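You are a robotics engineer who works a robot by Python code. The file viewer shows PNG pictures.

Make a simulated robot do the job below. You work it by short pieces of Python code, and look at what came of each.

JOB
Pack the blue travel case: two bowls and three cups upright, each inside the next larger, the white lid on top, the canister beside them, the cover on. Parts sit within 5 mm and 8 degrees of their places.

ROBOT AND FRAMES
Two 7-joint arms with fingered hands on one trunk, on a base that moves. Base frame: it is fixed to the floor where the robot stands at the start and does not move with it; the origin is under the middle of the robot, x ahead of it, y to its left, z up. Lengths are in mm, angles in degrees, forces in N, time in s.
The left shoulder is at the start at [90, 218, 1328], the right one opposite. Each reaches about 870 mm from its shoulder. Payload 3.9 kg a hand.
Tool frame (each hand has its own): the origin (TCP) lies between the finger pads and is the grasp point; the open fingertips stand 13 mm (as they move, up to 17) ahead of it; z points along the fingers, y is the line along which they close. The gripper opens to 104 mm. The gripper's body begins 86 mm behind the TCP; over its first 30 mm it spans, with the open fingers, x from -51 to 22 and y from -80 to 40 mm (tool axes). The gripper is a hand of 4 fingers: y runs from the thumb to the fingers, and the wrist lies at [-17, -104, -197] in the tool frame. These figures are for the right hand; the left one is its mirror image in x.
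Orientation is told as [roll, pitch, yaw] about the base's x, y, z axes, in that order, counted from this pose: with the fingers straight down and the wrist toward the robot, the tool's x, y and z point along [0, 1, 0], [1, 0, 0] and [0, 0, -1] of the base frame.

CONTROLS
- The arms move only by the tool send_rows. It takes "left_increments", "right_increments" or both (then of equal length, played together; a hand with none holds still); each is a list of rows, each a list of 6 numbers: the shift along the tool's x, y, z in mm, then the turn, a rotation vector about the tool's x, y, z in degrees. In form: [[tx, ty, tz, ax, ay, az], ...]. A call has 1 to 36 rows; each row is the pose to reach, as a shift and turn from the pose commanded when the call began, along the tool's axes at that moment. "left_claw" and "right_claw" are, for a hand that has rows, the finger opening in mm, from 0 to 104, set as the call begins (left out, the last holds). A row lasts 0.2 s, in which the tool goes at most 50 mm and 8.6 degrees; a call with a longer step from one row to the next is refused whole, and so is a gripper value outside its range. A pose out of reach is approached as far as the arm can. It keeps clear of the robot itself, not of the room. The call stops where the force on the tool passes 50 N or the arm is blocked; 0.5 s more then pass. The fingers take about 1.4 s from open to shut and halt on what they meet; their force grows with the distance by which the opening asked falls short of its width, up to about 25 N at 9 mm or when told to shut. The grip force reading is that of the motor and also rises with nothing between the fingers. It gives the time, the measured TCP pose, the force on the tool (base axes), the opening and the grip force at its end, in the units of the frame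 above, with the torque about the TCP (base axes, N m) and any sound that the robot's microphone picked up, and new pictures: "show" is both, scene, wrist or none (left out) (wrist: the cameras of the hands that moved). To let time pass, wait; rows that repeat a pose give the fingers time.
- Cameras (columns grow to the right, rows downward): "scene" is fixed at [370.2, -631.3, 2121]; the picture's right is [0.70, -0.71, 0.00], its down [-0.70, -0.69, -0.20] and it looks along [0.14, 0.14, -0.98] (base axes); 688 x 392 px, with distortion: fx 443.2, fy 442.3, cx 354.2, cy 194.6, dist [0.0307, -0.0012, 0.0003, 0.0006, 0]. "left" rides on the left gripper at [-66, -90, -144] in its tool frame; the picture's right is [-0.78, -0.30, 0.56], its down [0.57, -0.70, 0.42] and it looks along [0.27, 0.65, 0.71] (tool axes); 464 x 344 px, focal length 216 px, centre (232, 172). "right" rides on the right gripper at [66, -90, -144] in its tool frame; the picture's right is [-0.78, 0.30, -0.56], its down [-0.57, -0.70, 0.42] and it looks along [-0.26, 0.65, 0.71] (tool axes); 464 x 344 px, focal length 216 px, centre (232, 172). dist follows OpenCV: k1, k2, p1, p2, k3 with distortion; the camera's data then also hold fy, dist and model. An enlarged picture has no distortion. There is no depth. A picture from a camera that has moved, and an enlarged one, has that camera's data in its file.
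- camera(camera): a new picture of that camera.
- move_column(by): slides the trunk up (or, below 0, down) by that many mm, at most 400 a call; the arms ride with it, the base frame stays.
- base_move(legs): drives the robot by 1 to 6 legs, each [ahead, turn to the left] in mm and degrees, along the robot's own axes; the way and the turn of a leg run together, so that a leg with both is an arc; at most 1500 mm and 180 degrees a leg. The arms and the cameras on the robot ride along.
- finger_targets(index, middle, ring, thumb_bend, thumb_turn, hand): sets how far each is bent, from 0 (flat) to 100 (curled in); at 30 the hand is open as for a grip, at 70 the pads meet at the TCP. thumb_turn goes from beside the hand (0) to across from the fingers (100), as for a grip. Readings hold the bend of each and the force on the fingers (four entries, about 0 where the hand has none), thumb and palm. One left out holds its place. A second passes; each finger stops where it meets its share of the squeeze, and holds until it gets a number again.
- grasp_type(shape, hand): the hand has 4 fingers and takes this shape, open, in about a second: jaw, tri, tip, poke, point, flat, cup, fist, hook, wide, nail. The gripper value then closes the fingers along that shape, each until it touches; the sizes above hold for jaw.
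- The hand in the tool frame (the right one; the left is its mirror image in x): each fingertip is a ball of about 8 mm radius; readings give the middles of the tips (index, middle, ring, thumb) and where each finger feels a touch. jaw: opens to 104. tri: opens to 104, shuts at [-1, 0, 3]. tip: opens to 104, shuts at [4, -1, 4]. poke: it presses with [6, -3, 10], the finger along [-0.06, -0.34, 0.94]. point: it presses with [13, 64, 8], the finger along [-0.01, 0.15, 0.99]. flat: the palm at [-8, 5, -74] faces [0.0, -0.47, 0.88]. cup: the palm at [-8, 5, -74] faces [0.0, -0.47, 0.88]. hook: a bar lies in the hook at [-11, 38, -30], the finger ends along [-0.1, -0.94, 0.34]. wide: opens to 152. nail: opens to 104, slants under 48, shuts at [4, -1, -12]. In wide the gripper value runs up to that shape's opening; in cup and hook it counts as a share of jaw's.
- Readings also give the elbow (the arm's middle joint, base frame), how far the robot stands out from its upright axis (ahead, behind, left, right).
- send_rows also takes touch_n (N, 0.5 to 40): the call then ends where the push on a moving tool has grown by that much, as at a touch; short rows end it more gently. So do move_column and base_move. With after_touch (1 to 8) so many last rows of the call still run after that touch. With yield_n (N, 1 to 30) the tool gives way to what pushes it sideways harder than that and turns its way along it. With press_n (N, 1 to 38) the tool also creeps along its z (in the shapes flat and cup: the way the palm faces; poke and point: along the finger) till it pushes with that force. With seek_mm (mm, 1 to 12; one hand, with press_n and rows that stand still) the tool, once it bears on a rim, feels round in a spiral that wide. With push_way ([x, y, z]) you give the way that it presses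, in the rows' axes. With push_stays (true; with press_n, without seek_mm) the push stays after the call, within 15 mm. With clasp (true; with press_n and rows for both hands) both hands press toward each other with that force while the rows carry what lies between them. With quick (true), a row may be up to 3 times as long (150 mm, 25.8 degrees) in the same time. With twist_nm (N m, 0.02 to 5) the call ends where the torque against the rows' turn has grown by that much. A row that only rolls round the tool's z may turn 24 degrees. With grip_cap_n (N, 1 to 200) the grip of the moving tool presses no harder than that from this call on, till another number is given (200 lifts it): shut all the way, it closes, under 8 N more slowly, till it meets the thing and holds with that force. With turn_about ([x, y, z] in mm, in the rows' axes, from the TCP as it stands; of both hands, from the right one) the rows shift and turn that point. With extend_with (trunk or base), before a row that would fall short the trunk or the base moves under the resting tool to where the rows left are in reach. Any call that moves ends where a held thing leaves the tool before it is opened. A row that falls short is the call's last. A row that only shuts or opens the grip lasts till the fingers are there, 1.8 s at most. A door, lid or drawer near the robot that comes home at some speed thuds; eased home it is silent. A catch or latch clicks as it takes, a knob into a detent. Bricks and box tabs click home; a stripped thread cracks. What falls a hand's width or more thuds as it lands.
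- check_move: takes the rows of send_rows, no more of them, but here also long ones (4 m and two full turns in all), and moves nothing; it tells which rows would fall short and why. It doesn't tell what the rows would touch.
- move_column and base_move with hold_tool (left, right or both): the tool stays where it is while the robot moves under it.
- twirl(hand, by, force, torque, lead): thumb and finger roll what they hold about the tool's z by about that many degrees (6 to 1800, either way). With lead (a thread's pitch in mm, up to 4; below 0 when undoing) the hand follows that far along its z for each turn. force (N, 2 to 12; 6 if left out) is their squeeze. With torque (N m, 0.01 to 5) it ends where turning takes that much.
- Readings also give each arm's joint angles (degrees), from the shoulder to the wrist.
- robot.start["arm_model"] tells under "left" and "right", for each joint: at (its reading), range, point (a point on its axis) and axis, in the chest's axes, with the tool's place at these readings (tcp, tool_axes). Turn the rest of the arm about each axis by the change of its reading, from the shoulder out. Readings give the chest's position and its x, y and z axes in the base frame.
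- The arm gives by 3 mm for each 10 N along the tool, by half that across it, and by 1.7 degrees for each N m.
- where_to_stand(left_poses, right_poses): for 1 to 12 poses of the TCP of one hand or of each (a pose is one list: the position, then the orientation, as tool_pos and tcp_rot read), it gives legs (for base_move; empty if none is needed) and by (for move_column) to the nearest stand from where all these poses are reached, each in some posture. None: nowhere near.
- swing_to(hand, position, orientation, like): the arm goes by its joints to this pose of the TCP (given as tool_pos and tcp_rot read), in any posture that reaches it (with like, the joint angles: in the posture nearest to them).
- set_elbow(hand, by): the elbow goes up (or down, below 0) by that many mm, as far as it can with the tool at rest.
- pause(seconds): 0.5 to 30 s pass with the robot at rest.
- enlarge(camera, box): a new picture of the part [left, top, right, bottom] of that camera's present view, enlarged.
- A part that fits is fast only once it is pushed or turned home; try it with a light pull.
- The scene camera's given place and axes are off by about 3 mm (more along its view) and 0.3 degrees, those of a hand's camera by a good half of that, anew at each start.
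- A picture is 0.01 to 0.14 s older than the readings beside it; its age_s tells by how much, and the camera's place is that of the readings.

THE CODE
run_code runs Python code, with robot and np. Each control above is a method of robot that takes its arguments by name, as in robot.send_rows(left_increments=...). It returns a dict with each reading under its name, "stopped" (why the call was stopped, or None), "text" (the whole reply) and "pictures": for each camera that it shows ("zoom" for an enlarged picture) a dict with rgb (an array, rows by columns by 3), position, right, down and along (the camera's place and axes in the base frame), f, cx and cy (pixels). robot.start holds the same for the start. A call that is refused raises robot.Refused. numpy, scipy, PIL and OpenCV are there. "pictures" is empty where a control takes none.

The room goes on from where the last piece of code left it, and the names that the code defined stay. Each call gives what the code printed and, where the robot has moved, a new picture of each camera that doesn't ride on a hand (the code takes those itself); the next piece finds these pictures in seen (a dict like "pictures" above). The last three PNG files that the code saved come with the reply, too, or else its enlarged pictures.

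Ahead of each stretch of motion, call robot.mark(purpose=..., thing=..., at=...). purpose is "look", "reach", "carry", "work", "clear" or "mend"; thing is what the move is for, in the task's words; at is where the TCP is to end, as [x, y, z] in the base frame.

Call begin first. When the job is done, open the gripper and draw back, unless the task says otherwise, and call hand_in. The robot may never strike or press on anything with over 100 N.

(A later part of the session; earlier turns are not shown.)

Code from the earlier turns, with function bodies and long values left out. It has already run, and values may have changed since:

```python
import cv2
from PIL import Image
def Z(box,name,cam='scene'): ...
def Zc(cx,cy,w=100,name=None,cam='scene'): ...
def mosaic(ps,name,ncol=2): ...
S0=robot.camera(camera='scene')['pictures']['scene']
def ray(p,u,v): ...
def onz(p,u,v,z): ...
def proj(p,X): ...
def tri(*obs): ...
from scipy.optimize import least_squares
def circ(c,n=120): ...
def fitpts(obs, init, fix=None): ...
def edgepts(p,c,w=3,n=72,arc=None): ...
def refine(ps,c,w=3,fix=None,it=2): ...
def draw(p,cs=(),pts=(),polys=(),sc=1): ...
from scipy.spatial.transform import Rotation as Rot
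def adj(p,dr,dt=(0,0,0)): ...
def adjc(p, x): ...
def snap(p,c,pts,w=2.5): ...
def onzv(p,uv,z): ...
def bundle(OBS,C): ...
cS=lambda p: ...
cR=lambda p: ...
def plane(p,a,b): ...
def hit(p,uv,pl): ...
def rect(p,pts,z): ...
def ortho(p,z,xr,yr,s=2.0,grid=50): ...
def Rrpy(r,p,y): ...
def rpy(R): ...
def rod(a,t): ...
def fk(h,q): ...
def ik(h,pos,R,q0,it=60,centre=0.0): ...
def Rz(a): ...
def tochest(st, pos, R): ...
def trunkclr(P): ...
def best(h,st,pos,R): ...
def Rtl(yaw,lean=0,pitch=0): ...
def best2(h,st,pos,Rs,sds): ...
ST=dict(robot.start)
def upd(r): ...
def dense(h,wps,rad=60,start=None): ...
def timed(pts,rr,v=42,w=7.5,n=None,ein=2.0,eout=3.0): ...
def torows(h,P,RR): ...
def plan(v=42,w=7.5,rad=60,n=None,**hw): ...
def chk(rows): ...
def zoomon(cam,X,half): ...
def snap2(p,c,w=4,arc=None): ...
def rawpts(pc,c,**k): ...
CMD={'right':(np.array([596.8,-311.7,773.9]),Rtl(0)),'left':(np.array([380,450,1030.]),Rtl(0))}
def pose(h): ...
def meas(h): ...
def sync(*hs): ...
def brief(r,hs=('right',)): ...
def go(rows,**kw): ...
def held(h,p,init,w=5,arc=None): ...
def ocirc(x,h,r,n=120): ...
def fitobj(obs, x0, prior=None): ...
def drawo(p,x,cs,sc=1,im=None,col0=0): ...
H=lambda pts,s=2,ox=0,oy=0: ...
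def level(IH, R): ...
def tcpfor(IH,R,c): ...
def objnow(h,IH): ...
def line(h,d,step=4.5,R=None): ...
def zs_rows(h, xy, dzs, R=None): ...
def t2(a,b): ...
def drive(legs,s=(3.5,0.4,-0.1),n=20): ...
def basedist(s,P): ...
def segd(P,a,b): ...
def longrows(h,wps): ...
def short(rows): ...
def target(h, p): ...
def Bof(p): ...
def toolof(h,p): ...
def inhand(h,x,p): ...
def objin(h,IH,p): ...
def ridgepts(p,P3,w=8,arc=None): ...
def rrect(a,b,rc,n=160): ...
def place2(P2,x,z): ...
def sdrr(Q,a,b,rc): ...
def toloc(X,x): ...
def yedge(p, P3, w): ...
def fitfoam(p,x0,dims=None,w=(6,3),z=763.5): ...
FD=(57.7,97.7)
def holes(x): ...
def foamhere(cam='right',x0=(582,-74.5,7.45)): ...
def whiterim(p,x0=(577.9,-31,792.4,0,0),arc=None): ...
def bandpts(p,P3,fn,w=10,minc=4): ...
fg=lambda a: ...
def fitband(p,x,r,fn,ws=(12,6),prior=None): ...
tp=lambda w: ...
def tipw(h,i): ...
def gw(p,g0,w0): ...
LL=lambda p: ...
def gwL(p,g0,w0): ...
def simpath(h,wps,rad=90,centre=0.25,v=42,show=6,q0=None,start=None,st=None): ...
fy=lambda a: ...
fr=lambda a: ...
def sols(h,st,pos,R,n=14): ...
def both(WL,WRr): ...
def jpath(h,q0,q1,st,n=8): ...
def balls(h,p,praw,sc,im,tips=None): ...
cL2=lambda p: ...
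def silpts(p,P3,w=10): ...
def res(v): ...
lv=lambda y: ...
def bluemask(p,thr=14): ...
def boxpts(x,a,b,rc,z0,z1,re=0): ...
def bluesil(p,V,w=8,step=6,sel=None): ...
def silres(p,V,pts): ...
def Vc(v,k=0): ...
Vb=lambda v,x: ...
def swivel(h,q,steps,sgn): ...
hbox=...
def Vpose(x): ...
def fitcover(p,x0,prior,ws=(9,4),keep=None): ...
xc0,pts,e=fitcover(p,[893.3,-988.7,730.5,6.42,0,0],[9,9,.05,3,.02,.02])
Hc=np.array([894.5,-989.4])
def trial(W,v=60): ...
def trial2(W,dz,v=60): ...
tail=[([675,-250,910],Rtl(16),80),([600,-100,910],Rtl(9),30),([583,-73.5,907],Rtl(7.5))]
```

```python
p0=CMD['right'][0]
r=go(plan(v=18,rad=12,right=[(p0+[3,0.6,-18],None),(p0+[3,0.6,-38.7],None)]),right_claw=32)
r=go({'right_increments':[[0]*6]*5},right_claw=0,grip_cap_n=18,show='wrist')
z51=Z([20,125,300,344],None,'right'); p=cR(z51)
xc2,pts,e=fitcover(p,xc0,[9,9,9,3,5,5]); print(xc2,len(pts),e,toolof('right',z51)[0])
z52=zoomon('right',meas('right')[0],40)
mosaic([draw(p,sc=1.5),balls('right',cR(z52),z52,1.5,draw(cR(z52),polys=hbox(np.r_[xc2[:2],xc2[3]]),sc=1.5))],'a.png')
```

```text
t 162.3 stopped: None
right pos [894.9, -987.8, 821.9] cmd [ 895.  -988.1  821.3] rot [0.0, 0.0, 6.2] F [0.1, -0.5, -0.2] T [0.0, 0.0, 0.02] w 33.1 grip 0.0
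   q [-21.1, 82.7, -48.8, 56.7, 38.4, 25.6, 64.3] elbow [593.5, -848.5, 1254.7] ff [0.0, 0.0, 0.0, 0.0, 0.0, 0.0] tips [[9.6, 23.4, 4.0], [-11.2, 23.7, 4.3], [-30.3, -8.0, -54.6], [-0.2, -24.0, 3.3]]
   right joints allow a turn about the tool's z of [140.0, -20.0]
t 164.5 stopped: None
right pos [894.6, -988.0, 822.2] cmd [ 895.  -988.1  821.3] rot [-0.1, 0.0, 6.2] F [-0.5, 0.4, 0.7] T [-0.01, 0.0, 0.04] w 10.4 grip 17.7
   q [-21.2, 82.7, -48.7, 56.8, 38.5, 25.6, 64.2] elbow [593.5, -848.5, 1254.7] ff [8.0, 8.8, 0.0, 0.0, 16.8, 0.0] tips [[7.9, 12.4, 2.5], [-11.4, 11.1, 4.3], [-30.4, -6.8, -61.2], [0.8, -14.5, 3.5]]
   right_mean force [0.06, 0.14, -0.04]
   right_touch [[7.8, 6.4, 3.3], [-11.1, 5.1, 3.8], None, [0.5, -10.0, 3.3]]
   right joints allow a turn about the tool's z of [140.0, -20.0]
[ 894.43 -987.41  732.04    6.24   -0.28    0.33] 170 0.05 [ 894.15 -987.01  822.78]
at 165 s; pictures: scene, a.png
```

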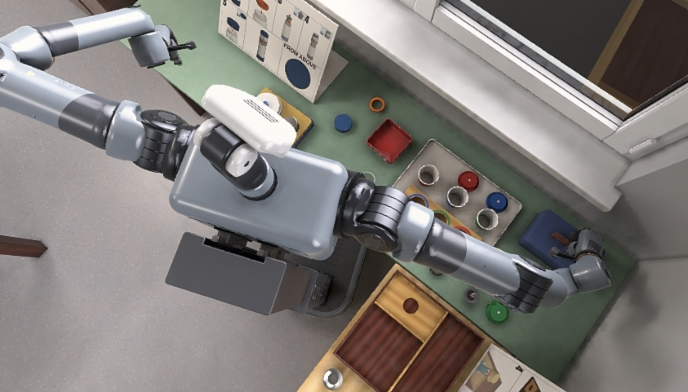

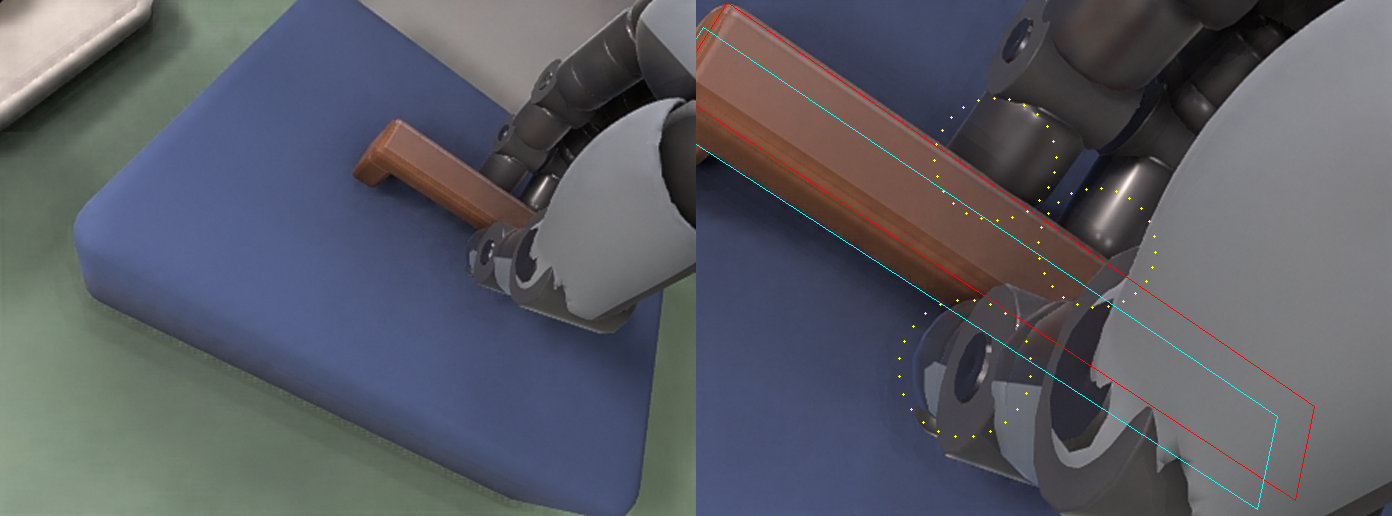

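```python
robot.mark(purpose='carry',thing='cover onto the case',at=[583,-73,840])
r=upd(robot.move_column(by=40)); sync('left','right'); brief(r); print(r['chest position'])
z53=Z([20,115,300,344],None,'right'); p=cR(z53); t,R=toolof('right',z53)
xc3,pts,e=fitcover(p,xc2+np.r_[t-toolof('right',z51)[0],0,0,0],[9,9,9,3,5,5]); print(xc3,len(pts),e,t,rpy(R))
def Rcov(x): return Rot.from_rotvec(np.radians([x[4],x[5],0])).as_matrix()@Rz(x[3])
def covin(x,praw):
    t,R=toolof('right',praw); return R.T@(x[:3]-t),R.T@Rcov(x)
CI=covin(xc3,z53); print(CI[0],covin(xc2,z51)[0])
def covtool(c,yaw):  # tool pose that puts the cover's bottom centre at c, level
    R=Rz(yaw)@CI[1].T; return np.array(c,float)-R@CI[0],R
def cw(c,yaw,*a): return covtool(c,yaw)+a
Wc=[cw([880,-965,806],6.4,30),cw([825,-760,817],6.4),cw([800,-460,819],12),cw([675,-250,819],16,80),cw([600,-100,819],9,30),cw([583,-73.5,817],7.5)]
print(Wc[-1][0],rpy(Wc[-1][1]))
rows=plan(v=42,w=8,rad=120,right=Wc); print(len(rows['right_increments'])); short(rows)
Image.fromarray(draw(p,sc=1.5)).save('a.png')
```

```text
t 165.6 stopped: None
right pos [895.3, -986.5, 861.8] cmd [ 895.3 -986.5  861.8] rot [-0.1, 0.1, 6.2] F [-0.1, -0.3, -1.6] T [-0.02, 0.05, 0.04] w 10.4 grip 17.9
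   q [-20.9, 82.1, -48.7, 56.2, 37.8, 25.6, 64.5] elbow [597.6, -847.9, 1292.1] ff [7.9, 8.3, 0.0, 0.0, 16.3, 0.0] tips [[7.9, 12.4, 2.5], [-11.4, 11.1, 4.3], [-29.8, -5.0, -63.6], [0.8, -14.5, 3.5]]
   right_touch [[8.6, 7.0, 3.0], [-11.0, 6.3, 4.4], None, [0.4, -9.3, 2.8]]
[335.9, -415.0, 1353.9]
[ 894.4  -989.39  769.34    5.3    -0.64    1.37] 171 0.07 [ 895.66 -988.55  860.39] [-0.31  0.11  6.35]
[-0.2  -1.18 91.06] [-0.03  0.15 90.75]
[582.09 -73.71 908.06] [ 0.17 -1.32  8.55]
27
right hand would fall short: row 25 (row 25: the arm would meet the robot's body; short by 10.0 mm and 0.0 degrees; another posture of the arm reaches the last pose; with extend_with the robot looks for a place from which the rows are in reach)
at 166 s; pictures: scene, a.png
```

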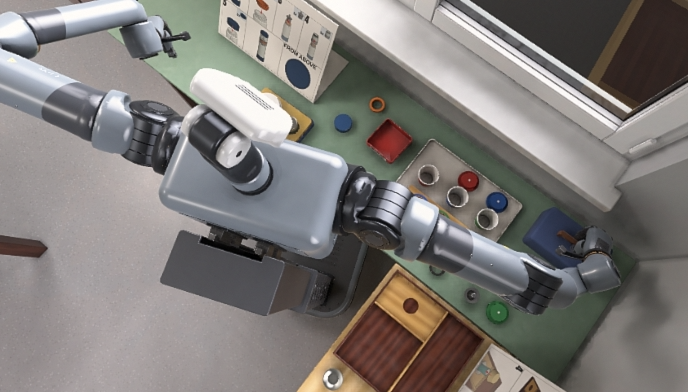

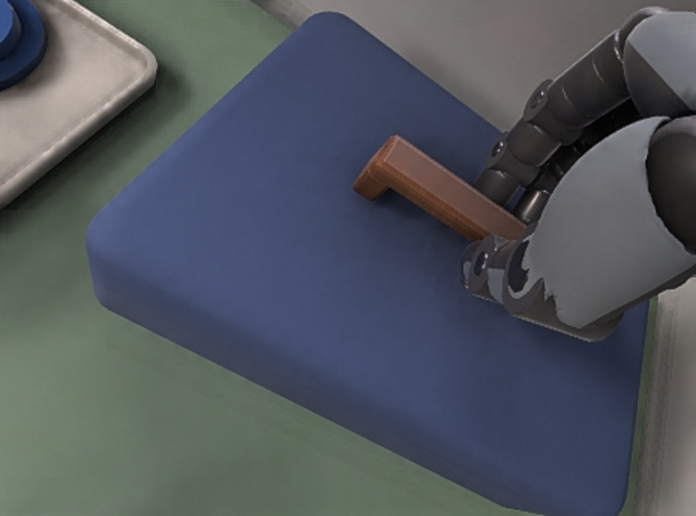

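```python
Wc=[cw([866,-975,812],6.4,30),cw([822,-760,818],6.4),cw([800,-460,819],12),cw([675,-250,819],16,80),cw([622,-135,819],10)]
rows=plan(v=42,w=8,rad=120,right=Wc); c_=short(rows)
if c_['text'].startswith('every'):
    r=go(rows,show='wrist'); R9=r['pictures']['right']
    z54=Z([0,90,300,344],None,'right'); p=cR(z54); t,R=toolof('right',z54)
    def covnow(praw):
        t,R=toolof('right',praw); M=R@CI[1]; n=M[:,2]
        return np.r_[t+R@CI[0],np.degrees(np.arctan2(M[1,0],M[0,0])),np.degrees(-n[1]),np.degrees(n[0])]
    x0=covnow(z54); xc4,pts,e=fitcover(p,x0,[3,3,3,2,2,2]); print(x0,xc4,len(pts),e)
    xf,n,e=fitfoam(p,[583,-73.5,7.5],FD,w=(6,3)); print('foam',xf,n,e)
    im=draw(p,polys=[place2(rrect(*FD,9),xf,763.5)],sc=2)
    for a,b in pts: cv2.circle(im,(int(a*2),int(b*2)),1,(0,255,255),-1)
    Image.fromarray(im).save('a.png')
```

```text
every row is in reach
(synced)
t 171.2 stopped: None
right pos [616.5, -137.9, 910.5] cmd [ 616.5 -137.9  910.5] rot [0.3, -1.3, 11.5] F [-0.6, 0.2, -2.1] T [0.0, 0.0, 0.04] w 10.5 grip 18.0
   q [5.6, -3.7, -68.9, 89.0, -34.5, -91.1, 84.8] elbow [516.2, -518.8, 1071.4] ff [7.7, 8.4, 0.0, 0.1, 15.9, 0.1] tips [[7.9, 12.4, 2.5], [-10.7, 11.0, 4.7], [-29.8, -4.3, -64.6], [0.8, -14.5, 3.5]]
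   right_touch [[8.7, 7.1, 2.3], [-11.7, 5.2, 2.6], None, [0.1, -10.7, 2.9]]
   right joints allow a turn about the tool's z of [0.0, -290.0]
[ 617.87 -137.82  817.22   10.59   -0.07    0.11] [ 617.65 -138.71  816.74    9.6    -0.44   -0.13] 127 0.14
foam [583.17 -76.16   7.65  57.7   97.7 ] 67 0.09
at 171 s; pictures: scene, a.png
```

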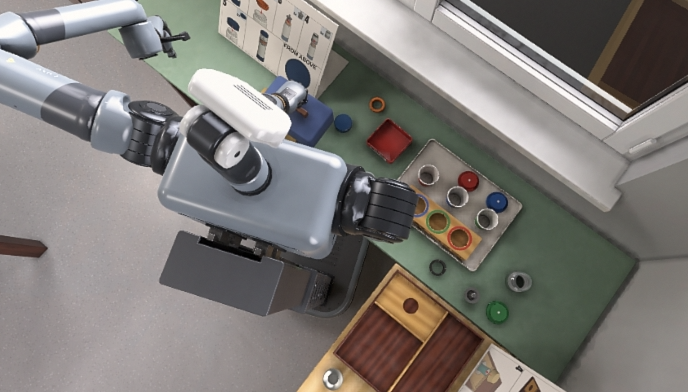

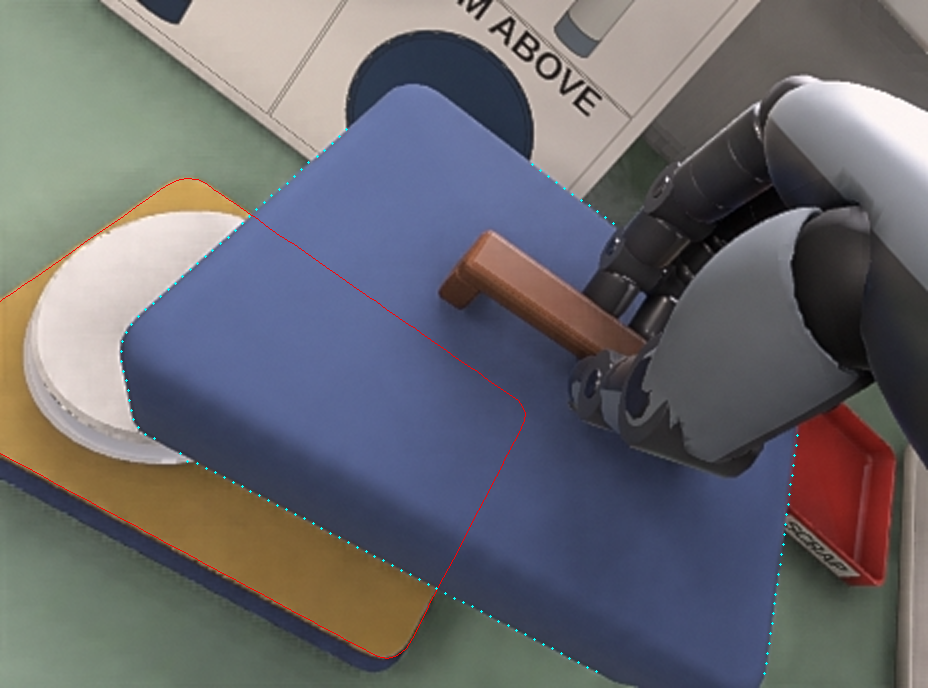

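```python
def relmove(xc,c,yaw):
    # commanded pose that moves the cover (seen at xc) to bottom centre c, level, at this yaw
    p0,R0_=CMD['right']; D=Rz(yaw)@Rcov(xc).T; t,R=TOOLCAM
    return p0+(np.array(c,float)+D@(t-xc[:3])-t), D@R0_
TOOLCAM=toolof('right',z54); print(TOOLCAM[0],rpy(TOOLCAM[1]))
Th,Rh=relmove(xc4,[xf[0],xf[1],818],xf[2]); print(Th,rpy(Rh))
for nm,W in dict(direct=[(Th,Rh)],down=[(Th,Rh,8),(Th-[0,0,30],Rh)]).items():
    rows=plan(v=22,right=W); print(nm,len(rows['right_increments'])); short(rows)
short(longrows('right',[(CMD['right'][0]+(Th-CMD['right'][0])*s,Rh) for s in (.2,.4,.6,.8,1)]+[(Th-[0,0,d],Rh) for d in (10,20,40,60,72)]))
for q_,el,tc in swivel('right',ST['right_joint angles'],12,1)[1::2]: print(q_.round(),el.round()+[0,0,40],round(tc))
```

```text
[ 617.15 -137.97  908.28] [ 0.13 -1.2  11.64]
[582.23 -76.04 911.76] [ 0.76 -1.26  9.54]
direct 6
every row is in reach
down 7
every row is in reach
every row is in reach
[ 14.   1. -74.  91. -26. -95.  91.] [ 556. -518. 1074.] 53
[ 22.   4. -80.  93. -16. -98.  99.] [ 596. -512. 1085.] 78
[  30.    7.  -85.   95.   -7. -100.  106.] [ 634. -502. 1103.] 107
[  38.    9.  -91.   97.    2. -101.  114.] [ 667. -488. 1126.] 135
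[  47.   10.  -96.   99.   11. -100.  122.] [ 694. -470. 1154.] 142
[  56.   10. -102.  100.   20.  -98.  130.] [ 715. -449. 1188.] 142
at 171 s; pictures: scene
```

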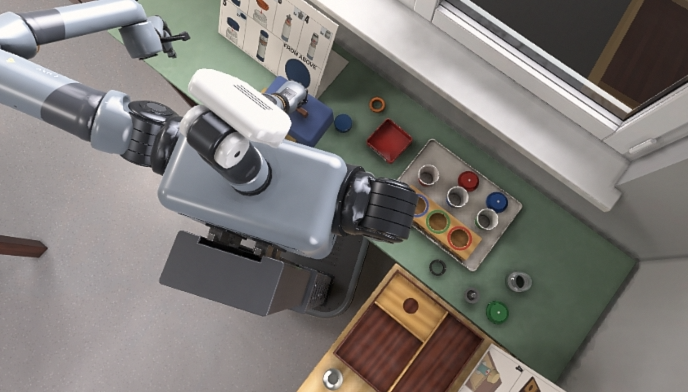

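```python
rows=plan(v=22,right=[(Th,Rh,8),(Th-[0,0,36],Rh)]); c_=short(rows)
def lookcover():
    global z55,TOOLCAM
    z55=Z([0,110,300,344],None,'right'); p=cR(z55); TOOLCAM=toolof('right',z55)
    x0=covnow(z55); xc,pts,e=fitcover(p,x0,[3,3,3,2,2,2],ws=(6,3)); print('cover',x0,xc,len(pts),e)
    return p,xc,pts
if c_['text'].startswith('every'):
    r=go(rows,show='wrist'); CI=covin(xc4,z54)
    p,xc5,pts=lookcover()
    im=draw(p,polys=[place2(rrect(*FD,9),xf,763.5),place2(rrect(62,102.3,11.5),xf,730.5)],sc=2)
    for a,b in pts: cv2.circle(im,(int(a*2),int(b*2)),1,(0,255,0),-1)
    mosaic([im,Zc(285,118,125)],'a.png')
```

```text
every row is in reach
t 174.3 stopped: None
right pos [584.6, -75.2, 873.3] cmd [582.2 -76.  875.8] rot [0.4, -1.1, 9.3] F [-0.7, -0.3, -0.2] T [0.01, 0.02, 0.04] w 10.3 grip 18.1
   q [50.8, -6.1, -100.3, 77.2, 18.0, -94.2, 127.2] elbow [648.9, -403.6, 1162.9] ff [7.6, 9.1, 0.0, 0.0, 16.7, 0.1] tips [[7.9, 12.4, 2.5], [-11.0, 11.1, 3.3], [-29.8, -4.3, -64.6], [0.8, -14.5, 3.5]]
   right_touch [[8.5, 7.1, 3.3], [-11.0, 5.1, 2.9], None, [0.3, -10.4, 3.4]]
   right joints allow a turn about the tool's z of [10.0, -170.0]
cover [584.76 -75.73 782.1    7.28  -0.28  -0.01] [584.8  -75.57 781.59   5.9   -0.74   0.02] 109 0.1
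at 174 s; pictures: scene, a.png
```

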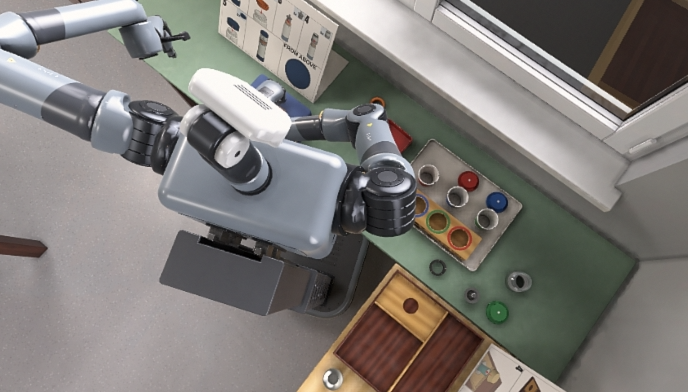

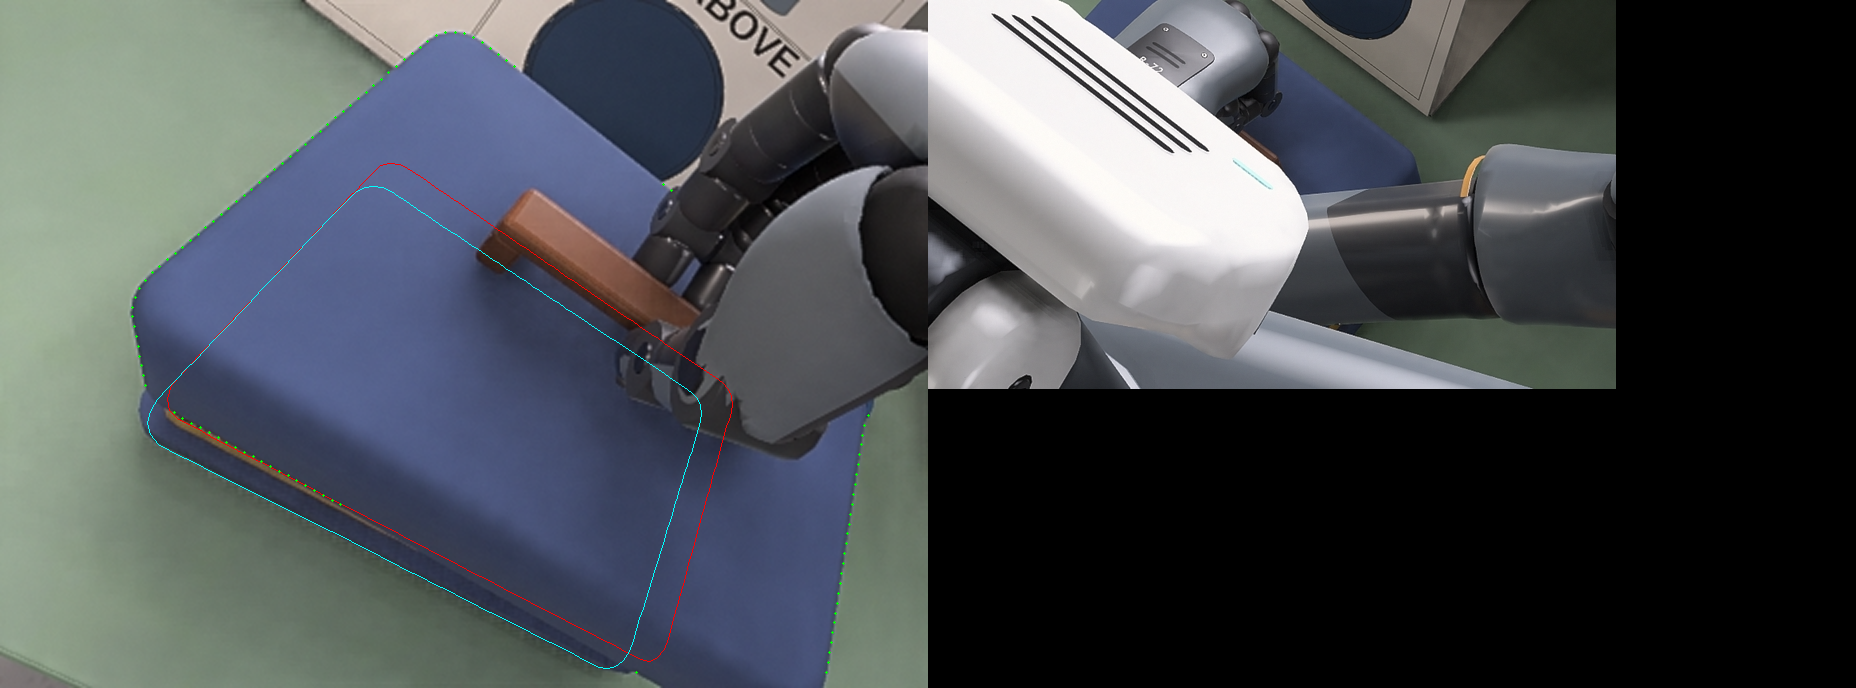

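```python
def fitbase(p,x0,keep,ws=(7,4)):
    x=np.array(x0,float); V=lambda v: boxpts(v,61.9,102.2,11.4,730.5,749.6,0)
    for w in ws:
        pts=np.array([q for q in bluesil(p,V(x),w,3) if keep(*q)])
        f=lambda v: np.r_[silres(p,V(v),pts),(v-np.array(x0))/np.array([4,4,2])*0.5]
        jac=lambda v: np.stack([(f(v+d)-f(v-d))/0.1 for d in np.eye(3)*0.05],1)
        s=least_squares(f,x,jac,loss='cauchy',f_scale=.5,max_nfev=20); x=s.x
    return x.round(2),pts,round(float(np.median(np.abs(s.fun))),2)
xb,bp,e=fitbase(p,xf[:3],lambda a,b: b>197 and a<314); print('base',xb,len(bp),e)
# the same base fit in the previous picture, where the foam was seen too
xb0,bp0,e=fitbase(cR(z54),xf[:3],lambda a,b: b>225 and a<205); print('before: base',xb0,len(bp0),e,'foam',xf[:3])
zc=Z([30,215,140,305],None,'right'); pc=cR(zc)
xfo=xb+(xf[:3]-xb0)
im=draw(pc,polys=[place2(rrect(*FD,9),xfo,763.5),place2(rrect(61.9,102.2,11.4),xb,730.5),place2(rrect(61.9,102.2,11.4),xb,749.6),Vpose(xc5)[:200]],sc=2)
im2=draw(p,sc=2)
for a,b in bp: cv2.circle(im2,(int(a*2),int(b*2)),1,(255,0,0),-1)
mosaic([im,im2],'a.png')
```

```text
base [582.82 -73.82   7.44] 96 0.08
before: base [582.4  -75.63   7.54] 71 0.1 foam [583.17 -76.16   7.65]
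at 174 s; pictures: a.png
```

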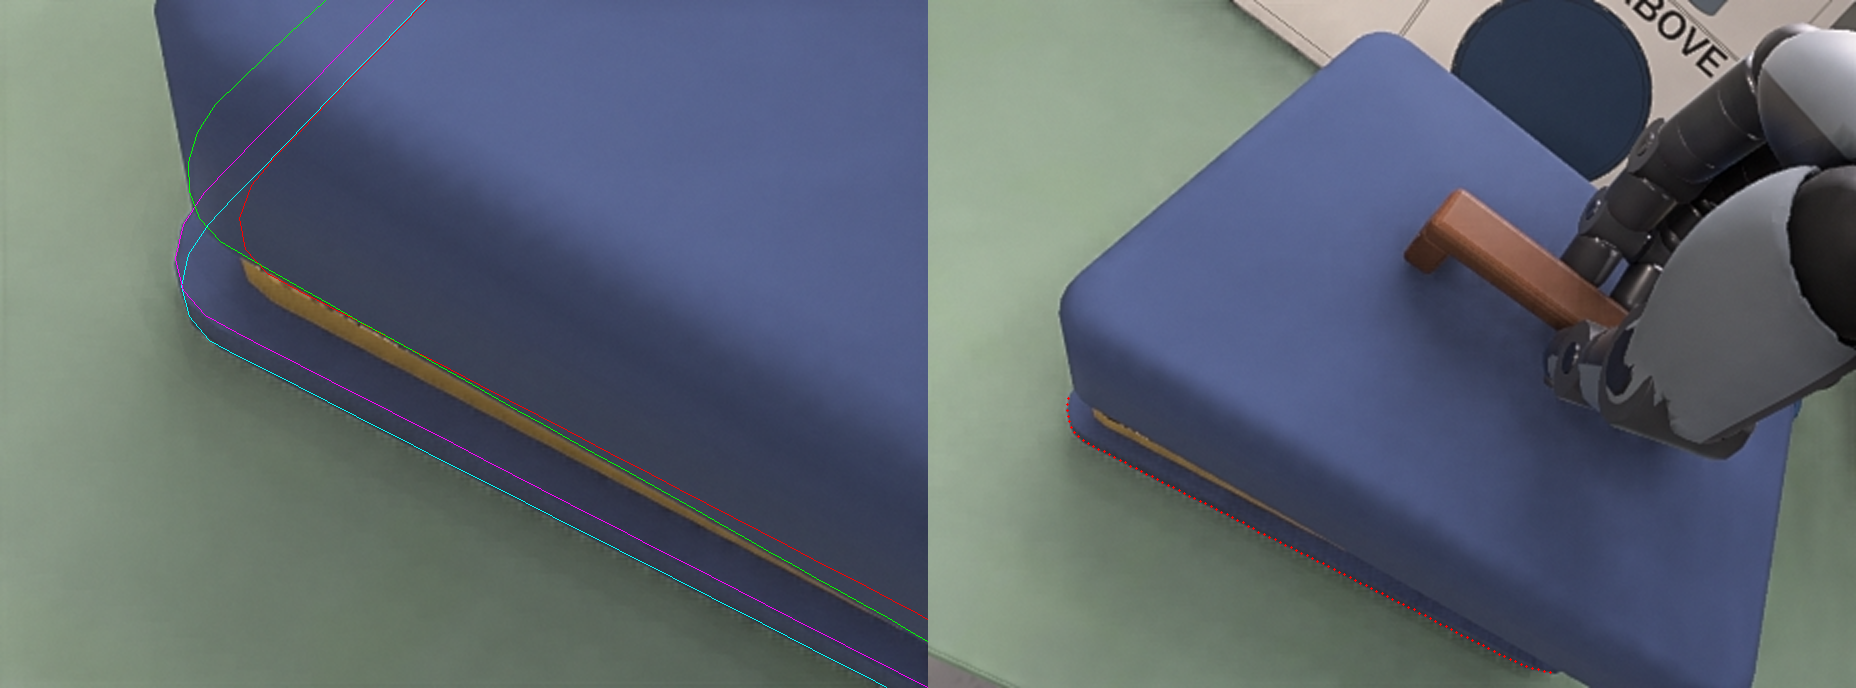

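```python
Tt,Rt=relmove(np.r_[xc5[:4],-0.45,0.0],[583.1,-74.0,xc5[2]],7.65); d=Tt-CMD['right'][0]; print(d,rpy(Rt))
rows=zs_rows('right',d[:2],[3,6,10,13,16,18.5,21,24,27,29.5,31.5,33.5,35.5,37.5],Rt); short(rows)
r=go(rows,touch_n=4,show='wrist'); CI=covin(xc5,z55)
p,xc6,pts=lookcover()
zc=Z([30,215,200,344],None,'right')
mosaic([draw(p,sc=1.5),draw(zc,sc=1.5)],'a.png')
```

```text
[-1.69  0.84 -0.  ] [ 1.2  -1.34 11.28]
every row is in reach
(synced)
t 177.6 stopped: stopped in row 14 (right hand): the force on the tool changed by as much as was asked; the commanded pose now lies on the row's line, as far along as the tool got
right pos [582.3, -74.7, 843.4] cmd [582.3 -74.7 843.4] rot [1.0, -1.3, 11.1] F [0.2, 0.8, 0.2] T [-0.02, -0.03, 0.01] w 10.3 grip 18.3
   q [48.8, -7.6, -103.4, 71.7, 16.1, -88.8, 127.5] elbow [633.3, -404.2, 1151.3] ff [8.0, 10.0, 0.0, 0.0, 16.9, 0.1] tips [[7.9, 12.4, 2.5], [-11.0, 11.1, 3.3], [-29.8, -4.3, -64.6], [0.8, -14.5, 3.5]]
   right_touch [[8.1, 7.0, 2.6], [-10.7, 6.2, 3.9], None, [0.0, -9.7, 3.5]]
   right joints allow a turn about the tool's z of [10.0, -160.0]
   stopped in row 14 (right hand) the force on the tool changed by as much as was asked; the commanded pose now lies on the row's line, as far along as the tool got
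cover [581.85 -74.62 751.26   7.81  -0.18  -0.06] [580.06 -74.85 752.28   7.56   0.58  -0.1 ] 139 0.08
at 178 s; pictures: scene, a.png
```

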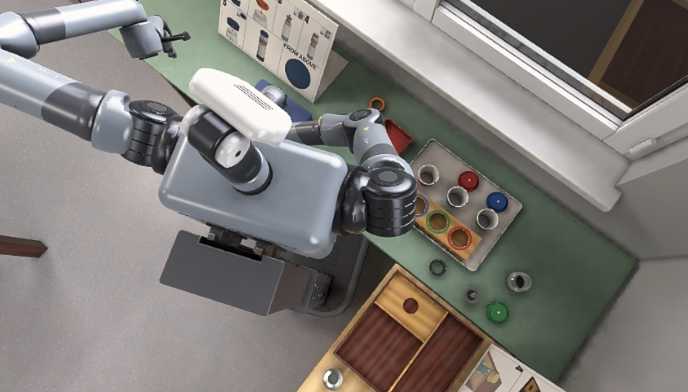

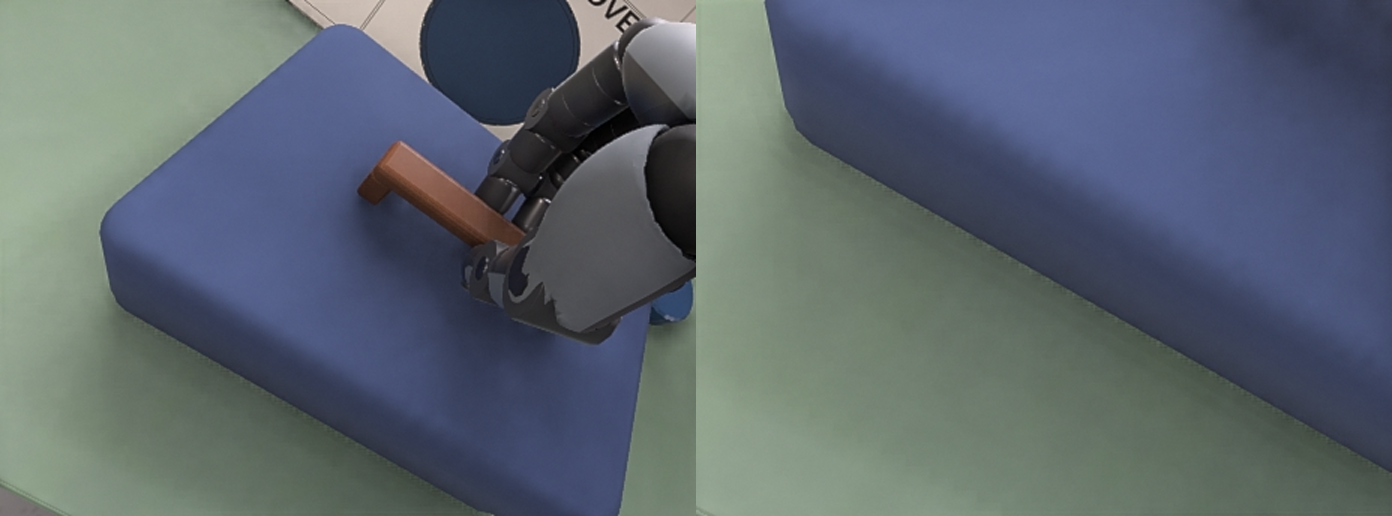

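```python
robot.mark(purpose='work',thing='cover (press it home)',at=[582,-75,842])
r=go({'right_increments':[[0]*6]*6},press_n=12,show='wrist')
print([l for l in r['text'].split('\n') if not l.startswith(('left_','right_joint','right_fingertips','chest'))])
p,xc7,pts=lookcover()
zc=Z([30,215,110,275],None,'right')
mosaic([draw(p,sc=1.5),draw(zc,sc=1.5)],'a.png')
```

```text
(synced)
t 178.9 stopped: None
right pos [581.3, -74.1, 843.1] cmd [581.3 -74.1 843.1] rot [1.1, -1.6, 11.1] F [2.3, -0.5, 10.3] T [-0.04, -0.03, -0.01] w 11.1 grip 18.5
   q [48.5, -7.9, -103.5, 71.0, 15.8, -88.5, 127.5] elbow [631.4, -404.5, 1150.5] ff [8.4, 12.1, 0.0, 0.0, 18.2, 0.0] tips [[7.5, 11.8, 4.0], [-11.0, 11.1, 3.3], [-29.8, -4.3, -64.6], [0.2, -15.0, 1.3]]
   right_mean force [1.87, -0.39, 8.06]
   right_touch [[8.2, 7.4, 3.6], [-10.8, 5.9, 2.2], None, [0.4, -9.8, 1.7]]
   right joints allow a turn about the tool's z of [0.0, -160.0]
['time: 178.9', 'right_tool_pos: [581.3, -74.1, 843.1]', 'right_tcp_rot: [1.1, -1.6, 11.1]', 'right_wrist_force: [2.3, -0.5, 10.3]', 'right_mean force: [1.87, -0.39, 8.06]', 'right_ft_torque: [-0.04, -0.03, -0.01]', 'right_width: 11.1', 'right_finger_force: 18.5', 'right_shape: tri', 'right_bend: [67.0, 69.0, 100.0, 64.0, 100.0]', 'right_finger forces: [8.4, 12.1, 0.0, 0.0, 18.2, 0.0]', 'right_touch: [[8.2, 7.4, 3.6], [-10.8, 5.9, 2.2], -, [0.4, -9.8, 1.7]]', 'right_elbow: [631.4, -404.5, 1150.5]', "right joints allow a turn about the tool's z of: [0.0, -160.0]", 'trunk travel left (down, up): [-807.0, 133.0]', 'robot x, y, heading: [336.2, -410.1, 27.3]', 'stands out: [456.0, 241.0, 566.0, 298.0]']
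cover [583.84 -73.06 747.94   7.84  -0.08  -0.2 ] [581.64 -73.99 750.16   7.58   0.44   0.09] 139 0.06
at 179 s; pictures: scene, a.png
```

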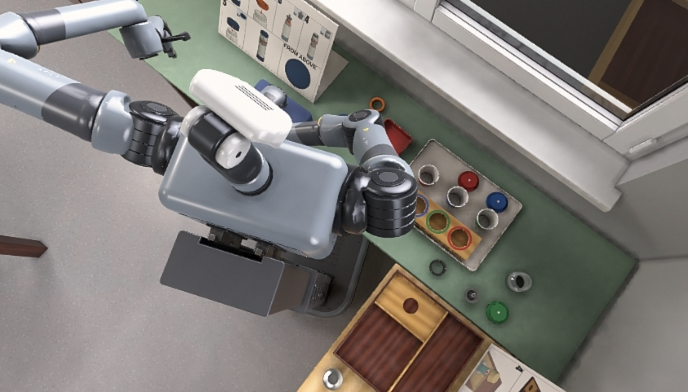

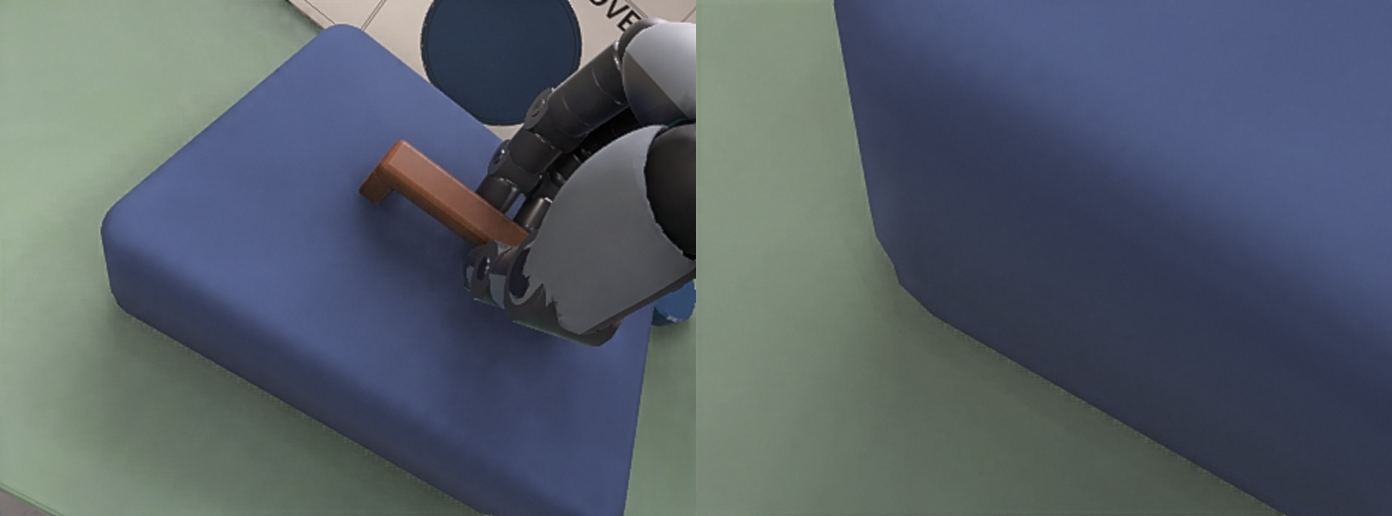

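```python
robot.mark(purpose='clear',thing='cover',at=[665,-265,930])
p0=CMD['right'][0]
rows=plan(v=38,rad=50,right=[(p0+[0,0,55],None,30),([665,-265,930],Rtl(42))])
rows['right_increments']=[[0]*6]*2+rows['right_increments']
c_=short(rows)
if c_['text'].startswith('every'):
    r=go(rows,right_claw=60,show='wrist'); R10=r['pictures']['right']
    z60=zoomon('right',[583,-74,785],85); p=cR(z60)
    zs60=Zc(282,118,125)
    xs,pts,e=fitcover(cS(zs60),[581.7,-74.6,750.5,7.4,0,0],[3,3,.5,2,.3,.3],ws=(6,3)); print('scene cover',xs,len(pts),e)
    mosaic([draw(cR(R10),sc=1.5),draw(p,sc=1.5),zs60],'a.png')
```

```text
every row is in reach
(synced)
t 184.0 stopped: None
right pos [666.3, -264.2, 924.0] cmd [ 666.3 -264.2  924. ] rot [0.3, 0.2, 41.9] F [-0.4, 0.7, -0.3] T [0.01, 0.01, 0.0] w 58.3 grip 0.0
   q [57.5, 47.7, -111.7, 127.9, -0.7, -71.8, 109.4] elbow [780.4, -615.2, 1253.9] ff [0.1, 0.1, 0.0, 0.1, 0.0, 0.1] tips [[9.5, 37.1, 3.9], [-11.3, 37.2, 2.7], [-29.5, -6.2, -54.3], [-0.4, -39.0, 3.5]]
   right joints allow a turn about the tool's z of [80.0, -260.0]
scene cover [581.61 -73.59 750.51   7.07  -1.44   0.  ] 75 0.0
at 184 s; pictures: scene, a.png
```

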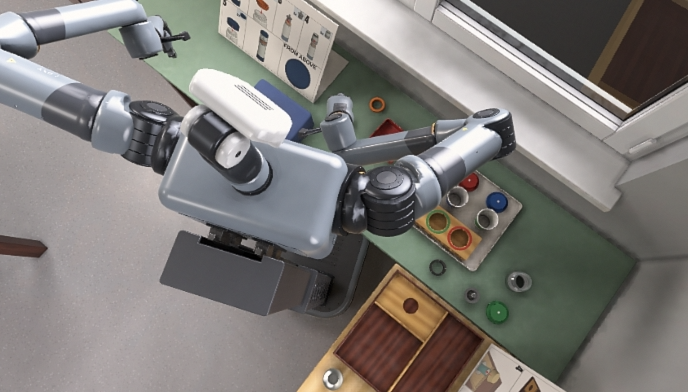

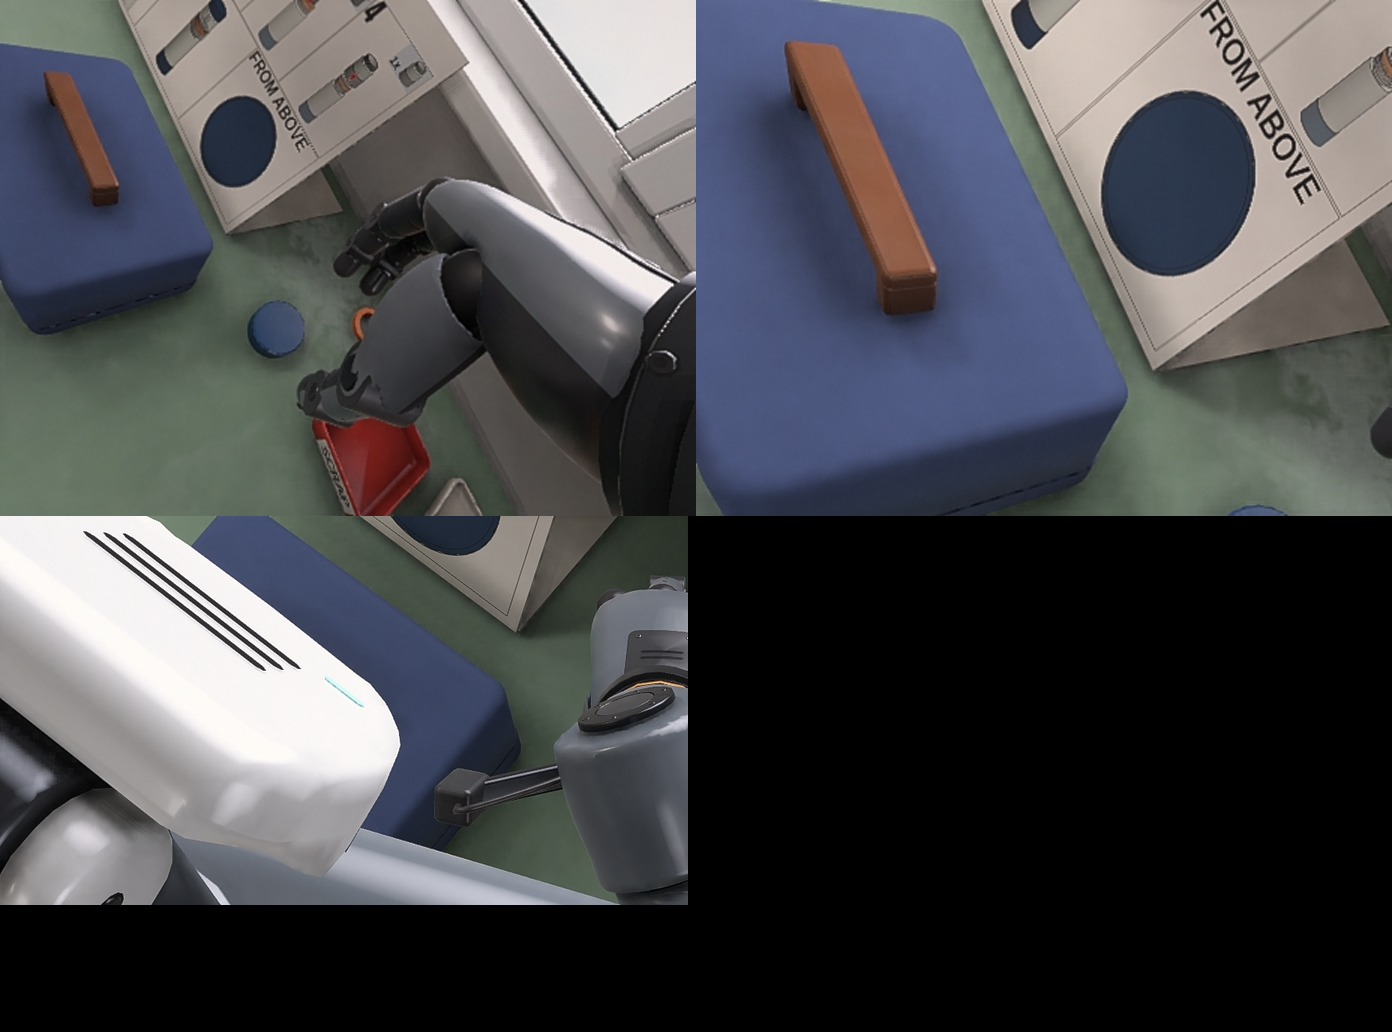

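```python
zseam=Z([15,165,150,235],None,'right'); zall=Z([0,20,165,235],None,'right')
xq,pts,e=fitcover(cR(zall),[583,-74,750.5,7.5,0,0],[4,4,3,2,2,2],ws=(5,3),keep=lambda a,b: b<245); print(xq,len(pts),e)
zz=Z([70,175,140,227],None,'right'); zs61=Zc(308,135,60)
xb2=np.array([583,-74,7.5])
mosaic([draw(zseam,sc=1.5),draw(zz,sc=1.5),draw(cR(zz),polys=[place2(rrect(61.9,102.2,11.4),xb2,730.5),place2(rrect(61.9,102.2,11.4),xb2,749.6)],sc=1.5),zs61],'a.png')
print(zz['f'],np.linalg.norm(zz['position']-[620,-172,750]))
```

```text
[582.24 -73.32 748.97   7.28  -1.02  -0.39] 75 0.04
1427.1 340.2042033837912
at 184 s; pictures: a.png
```

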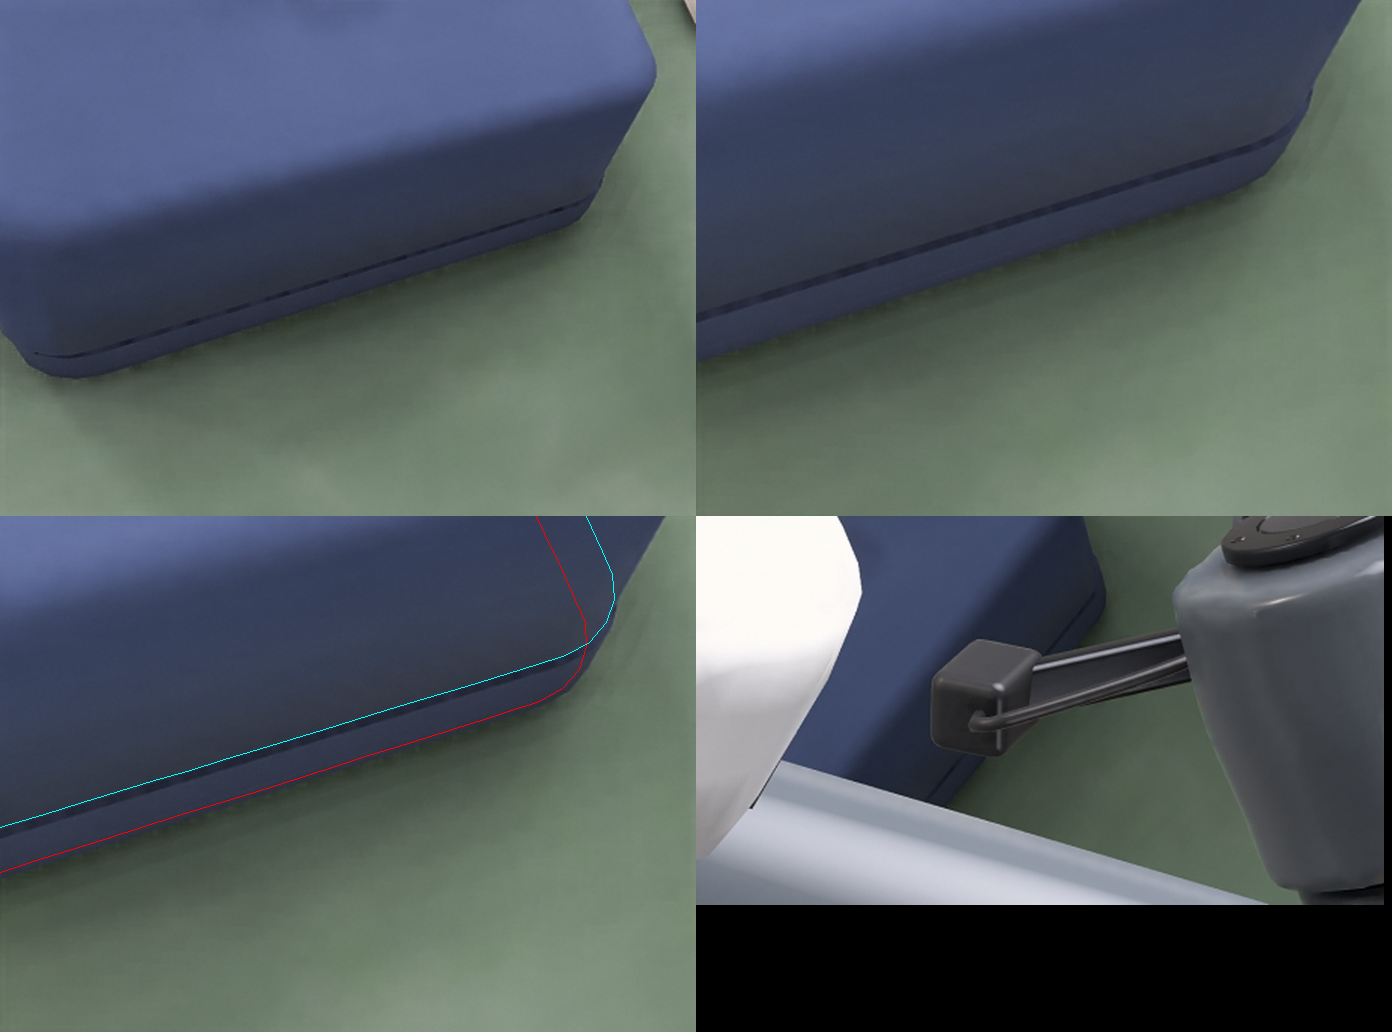

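```python
S1=robot.camera(camera='scene')['pictures']['scene']
a=S0['rgb'][40:392,300:660]; b=S1['rgb'][40:392,300:660]
mosaic([cv2.resize(x,None,fx=1.9,fy=1.9,interpolation=cv2.INTER_CUBIC) for x in (a,b)],'a.png')
print('bottle',proj(cR(R10),[611.9,-440.2,868.5]),'card corner',onz(cR(R10),224/1.5,234/1.5,733).round(1),'blue cap',onz(cR(R10),277/1.5,326/1.5,748).round(1),onz(cS(S0),343,122.5,748).round(1))
```

```text
bottle [[218.83 520.01]] card corner [ 700.7 -111.2  733. ] blue cap [ 718.1 -232.   748. ] [ 720.2 -234.6  748. ]
at 184 s; pictures: a.png
```

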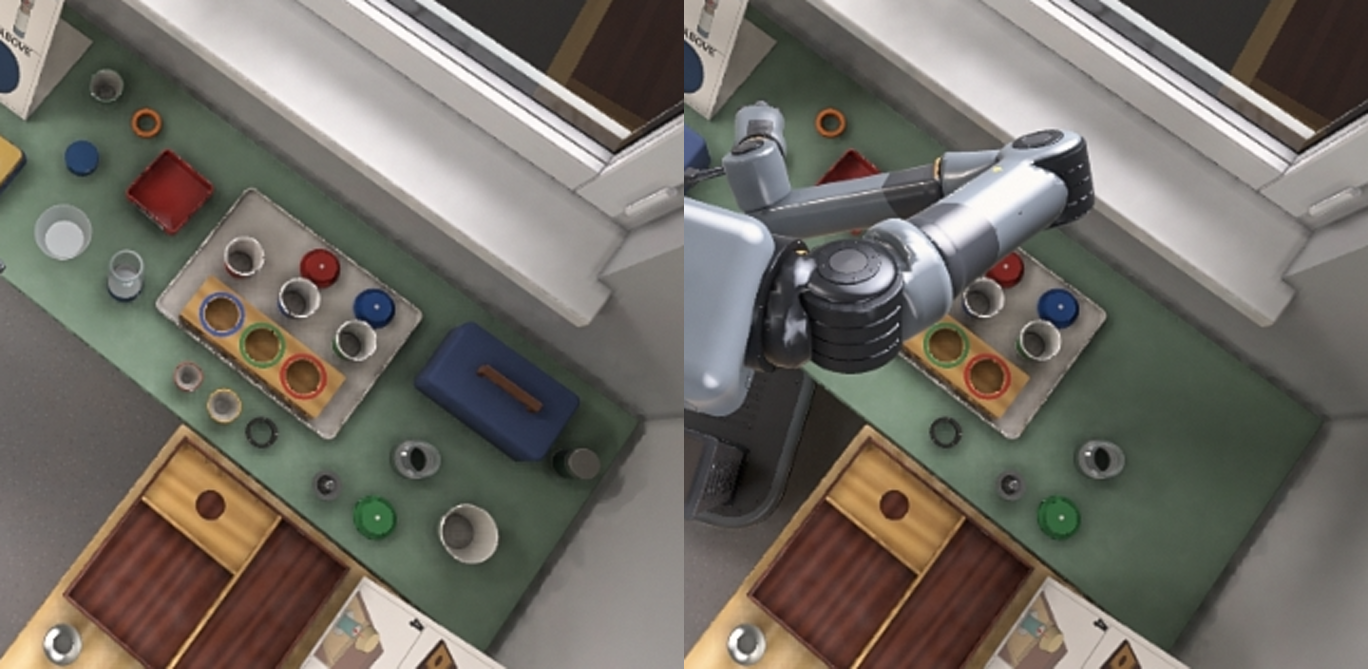

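Request:
hand_in()

```text
Handed in.
```

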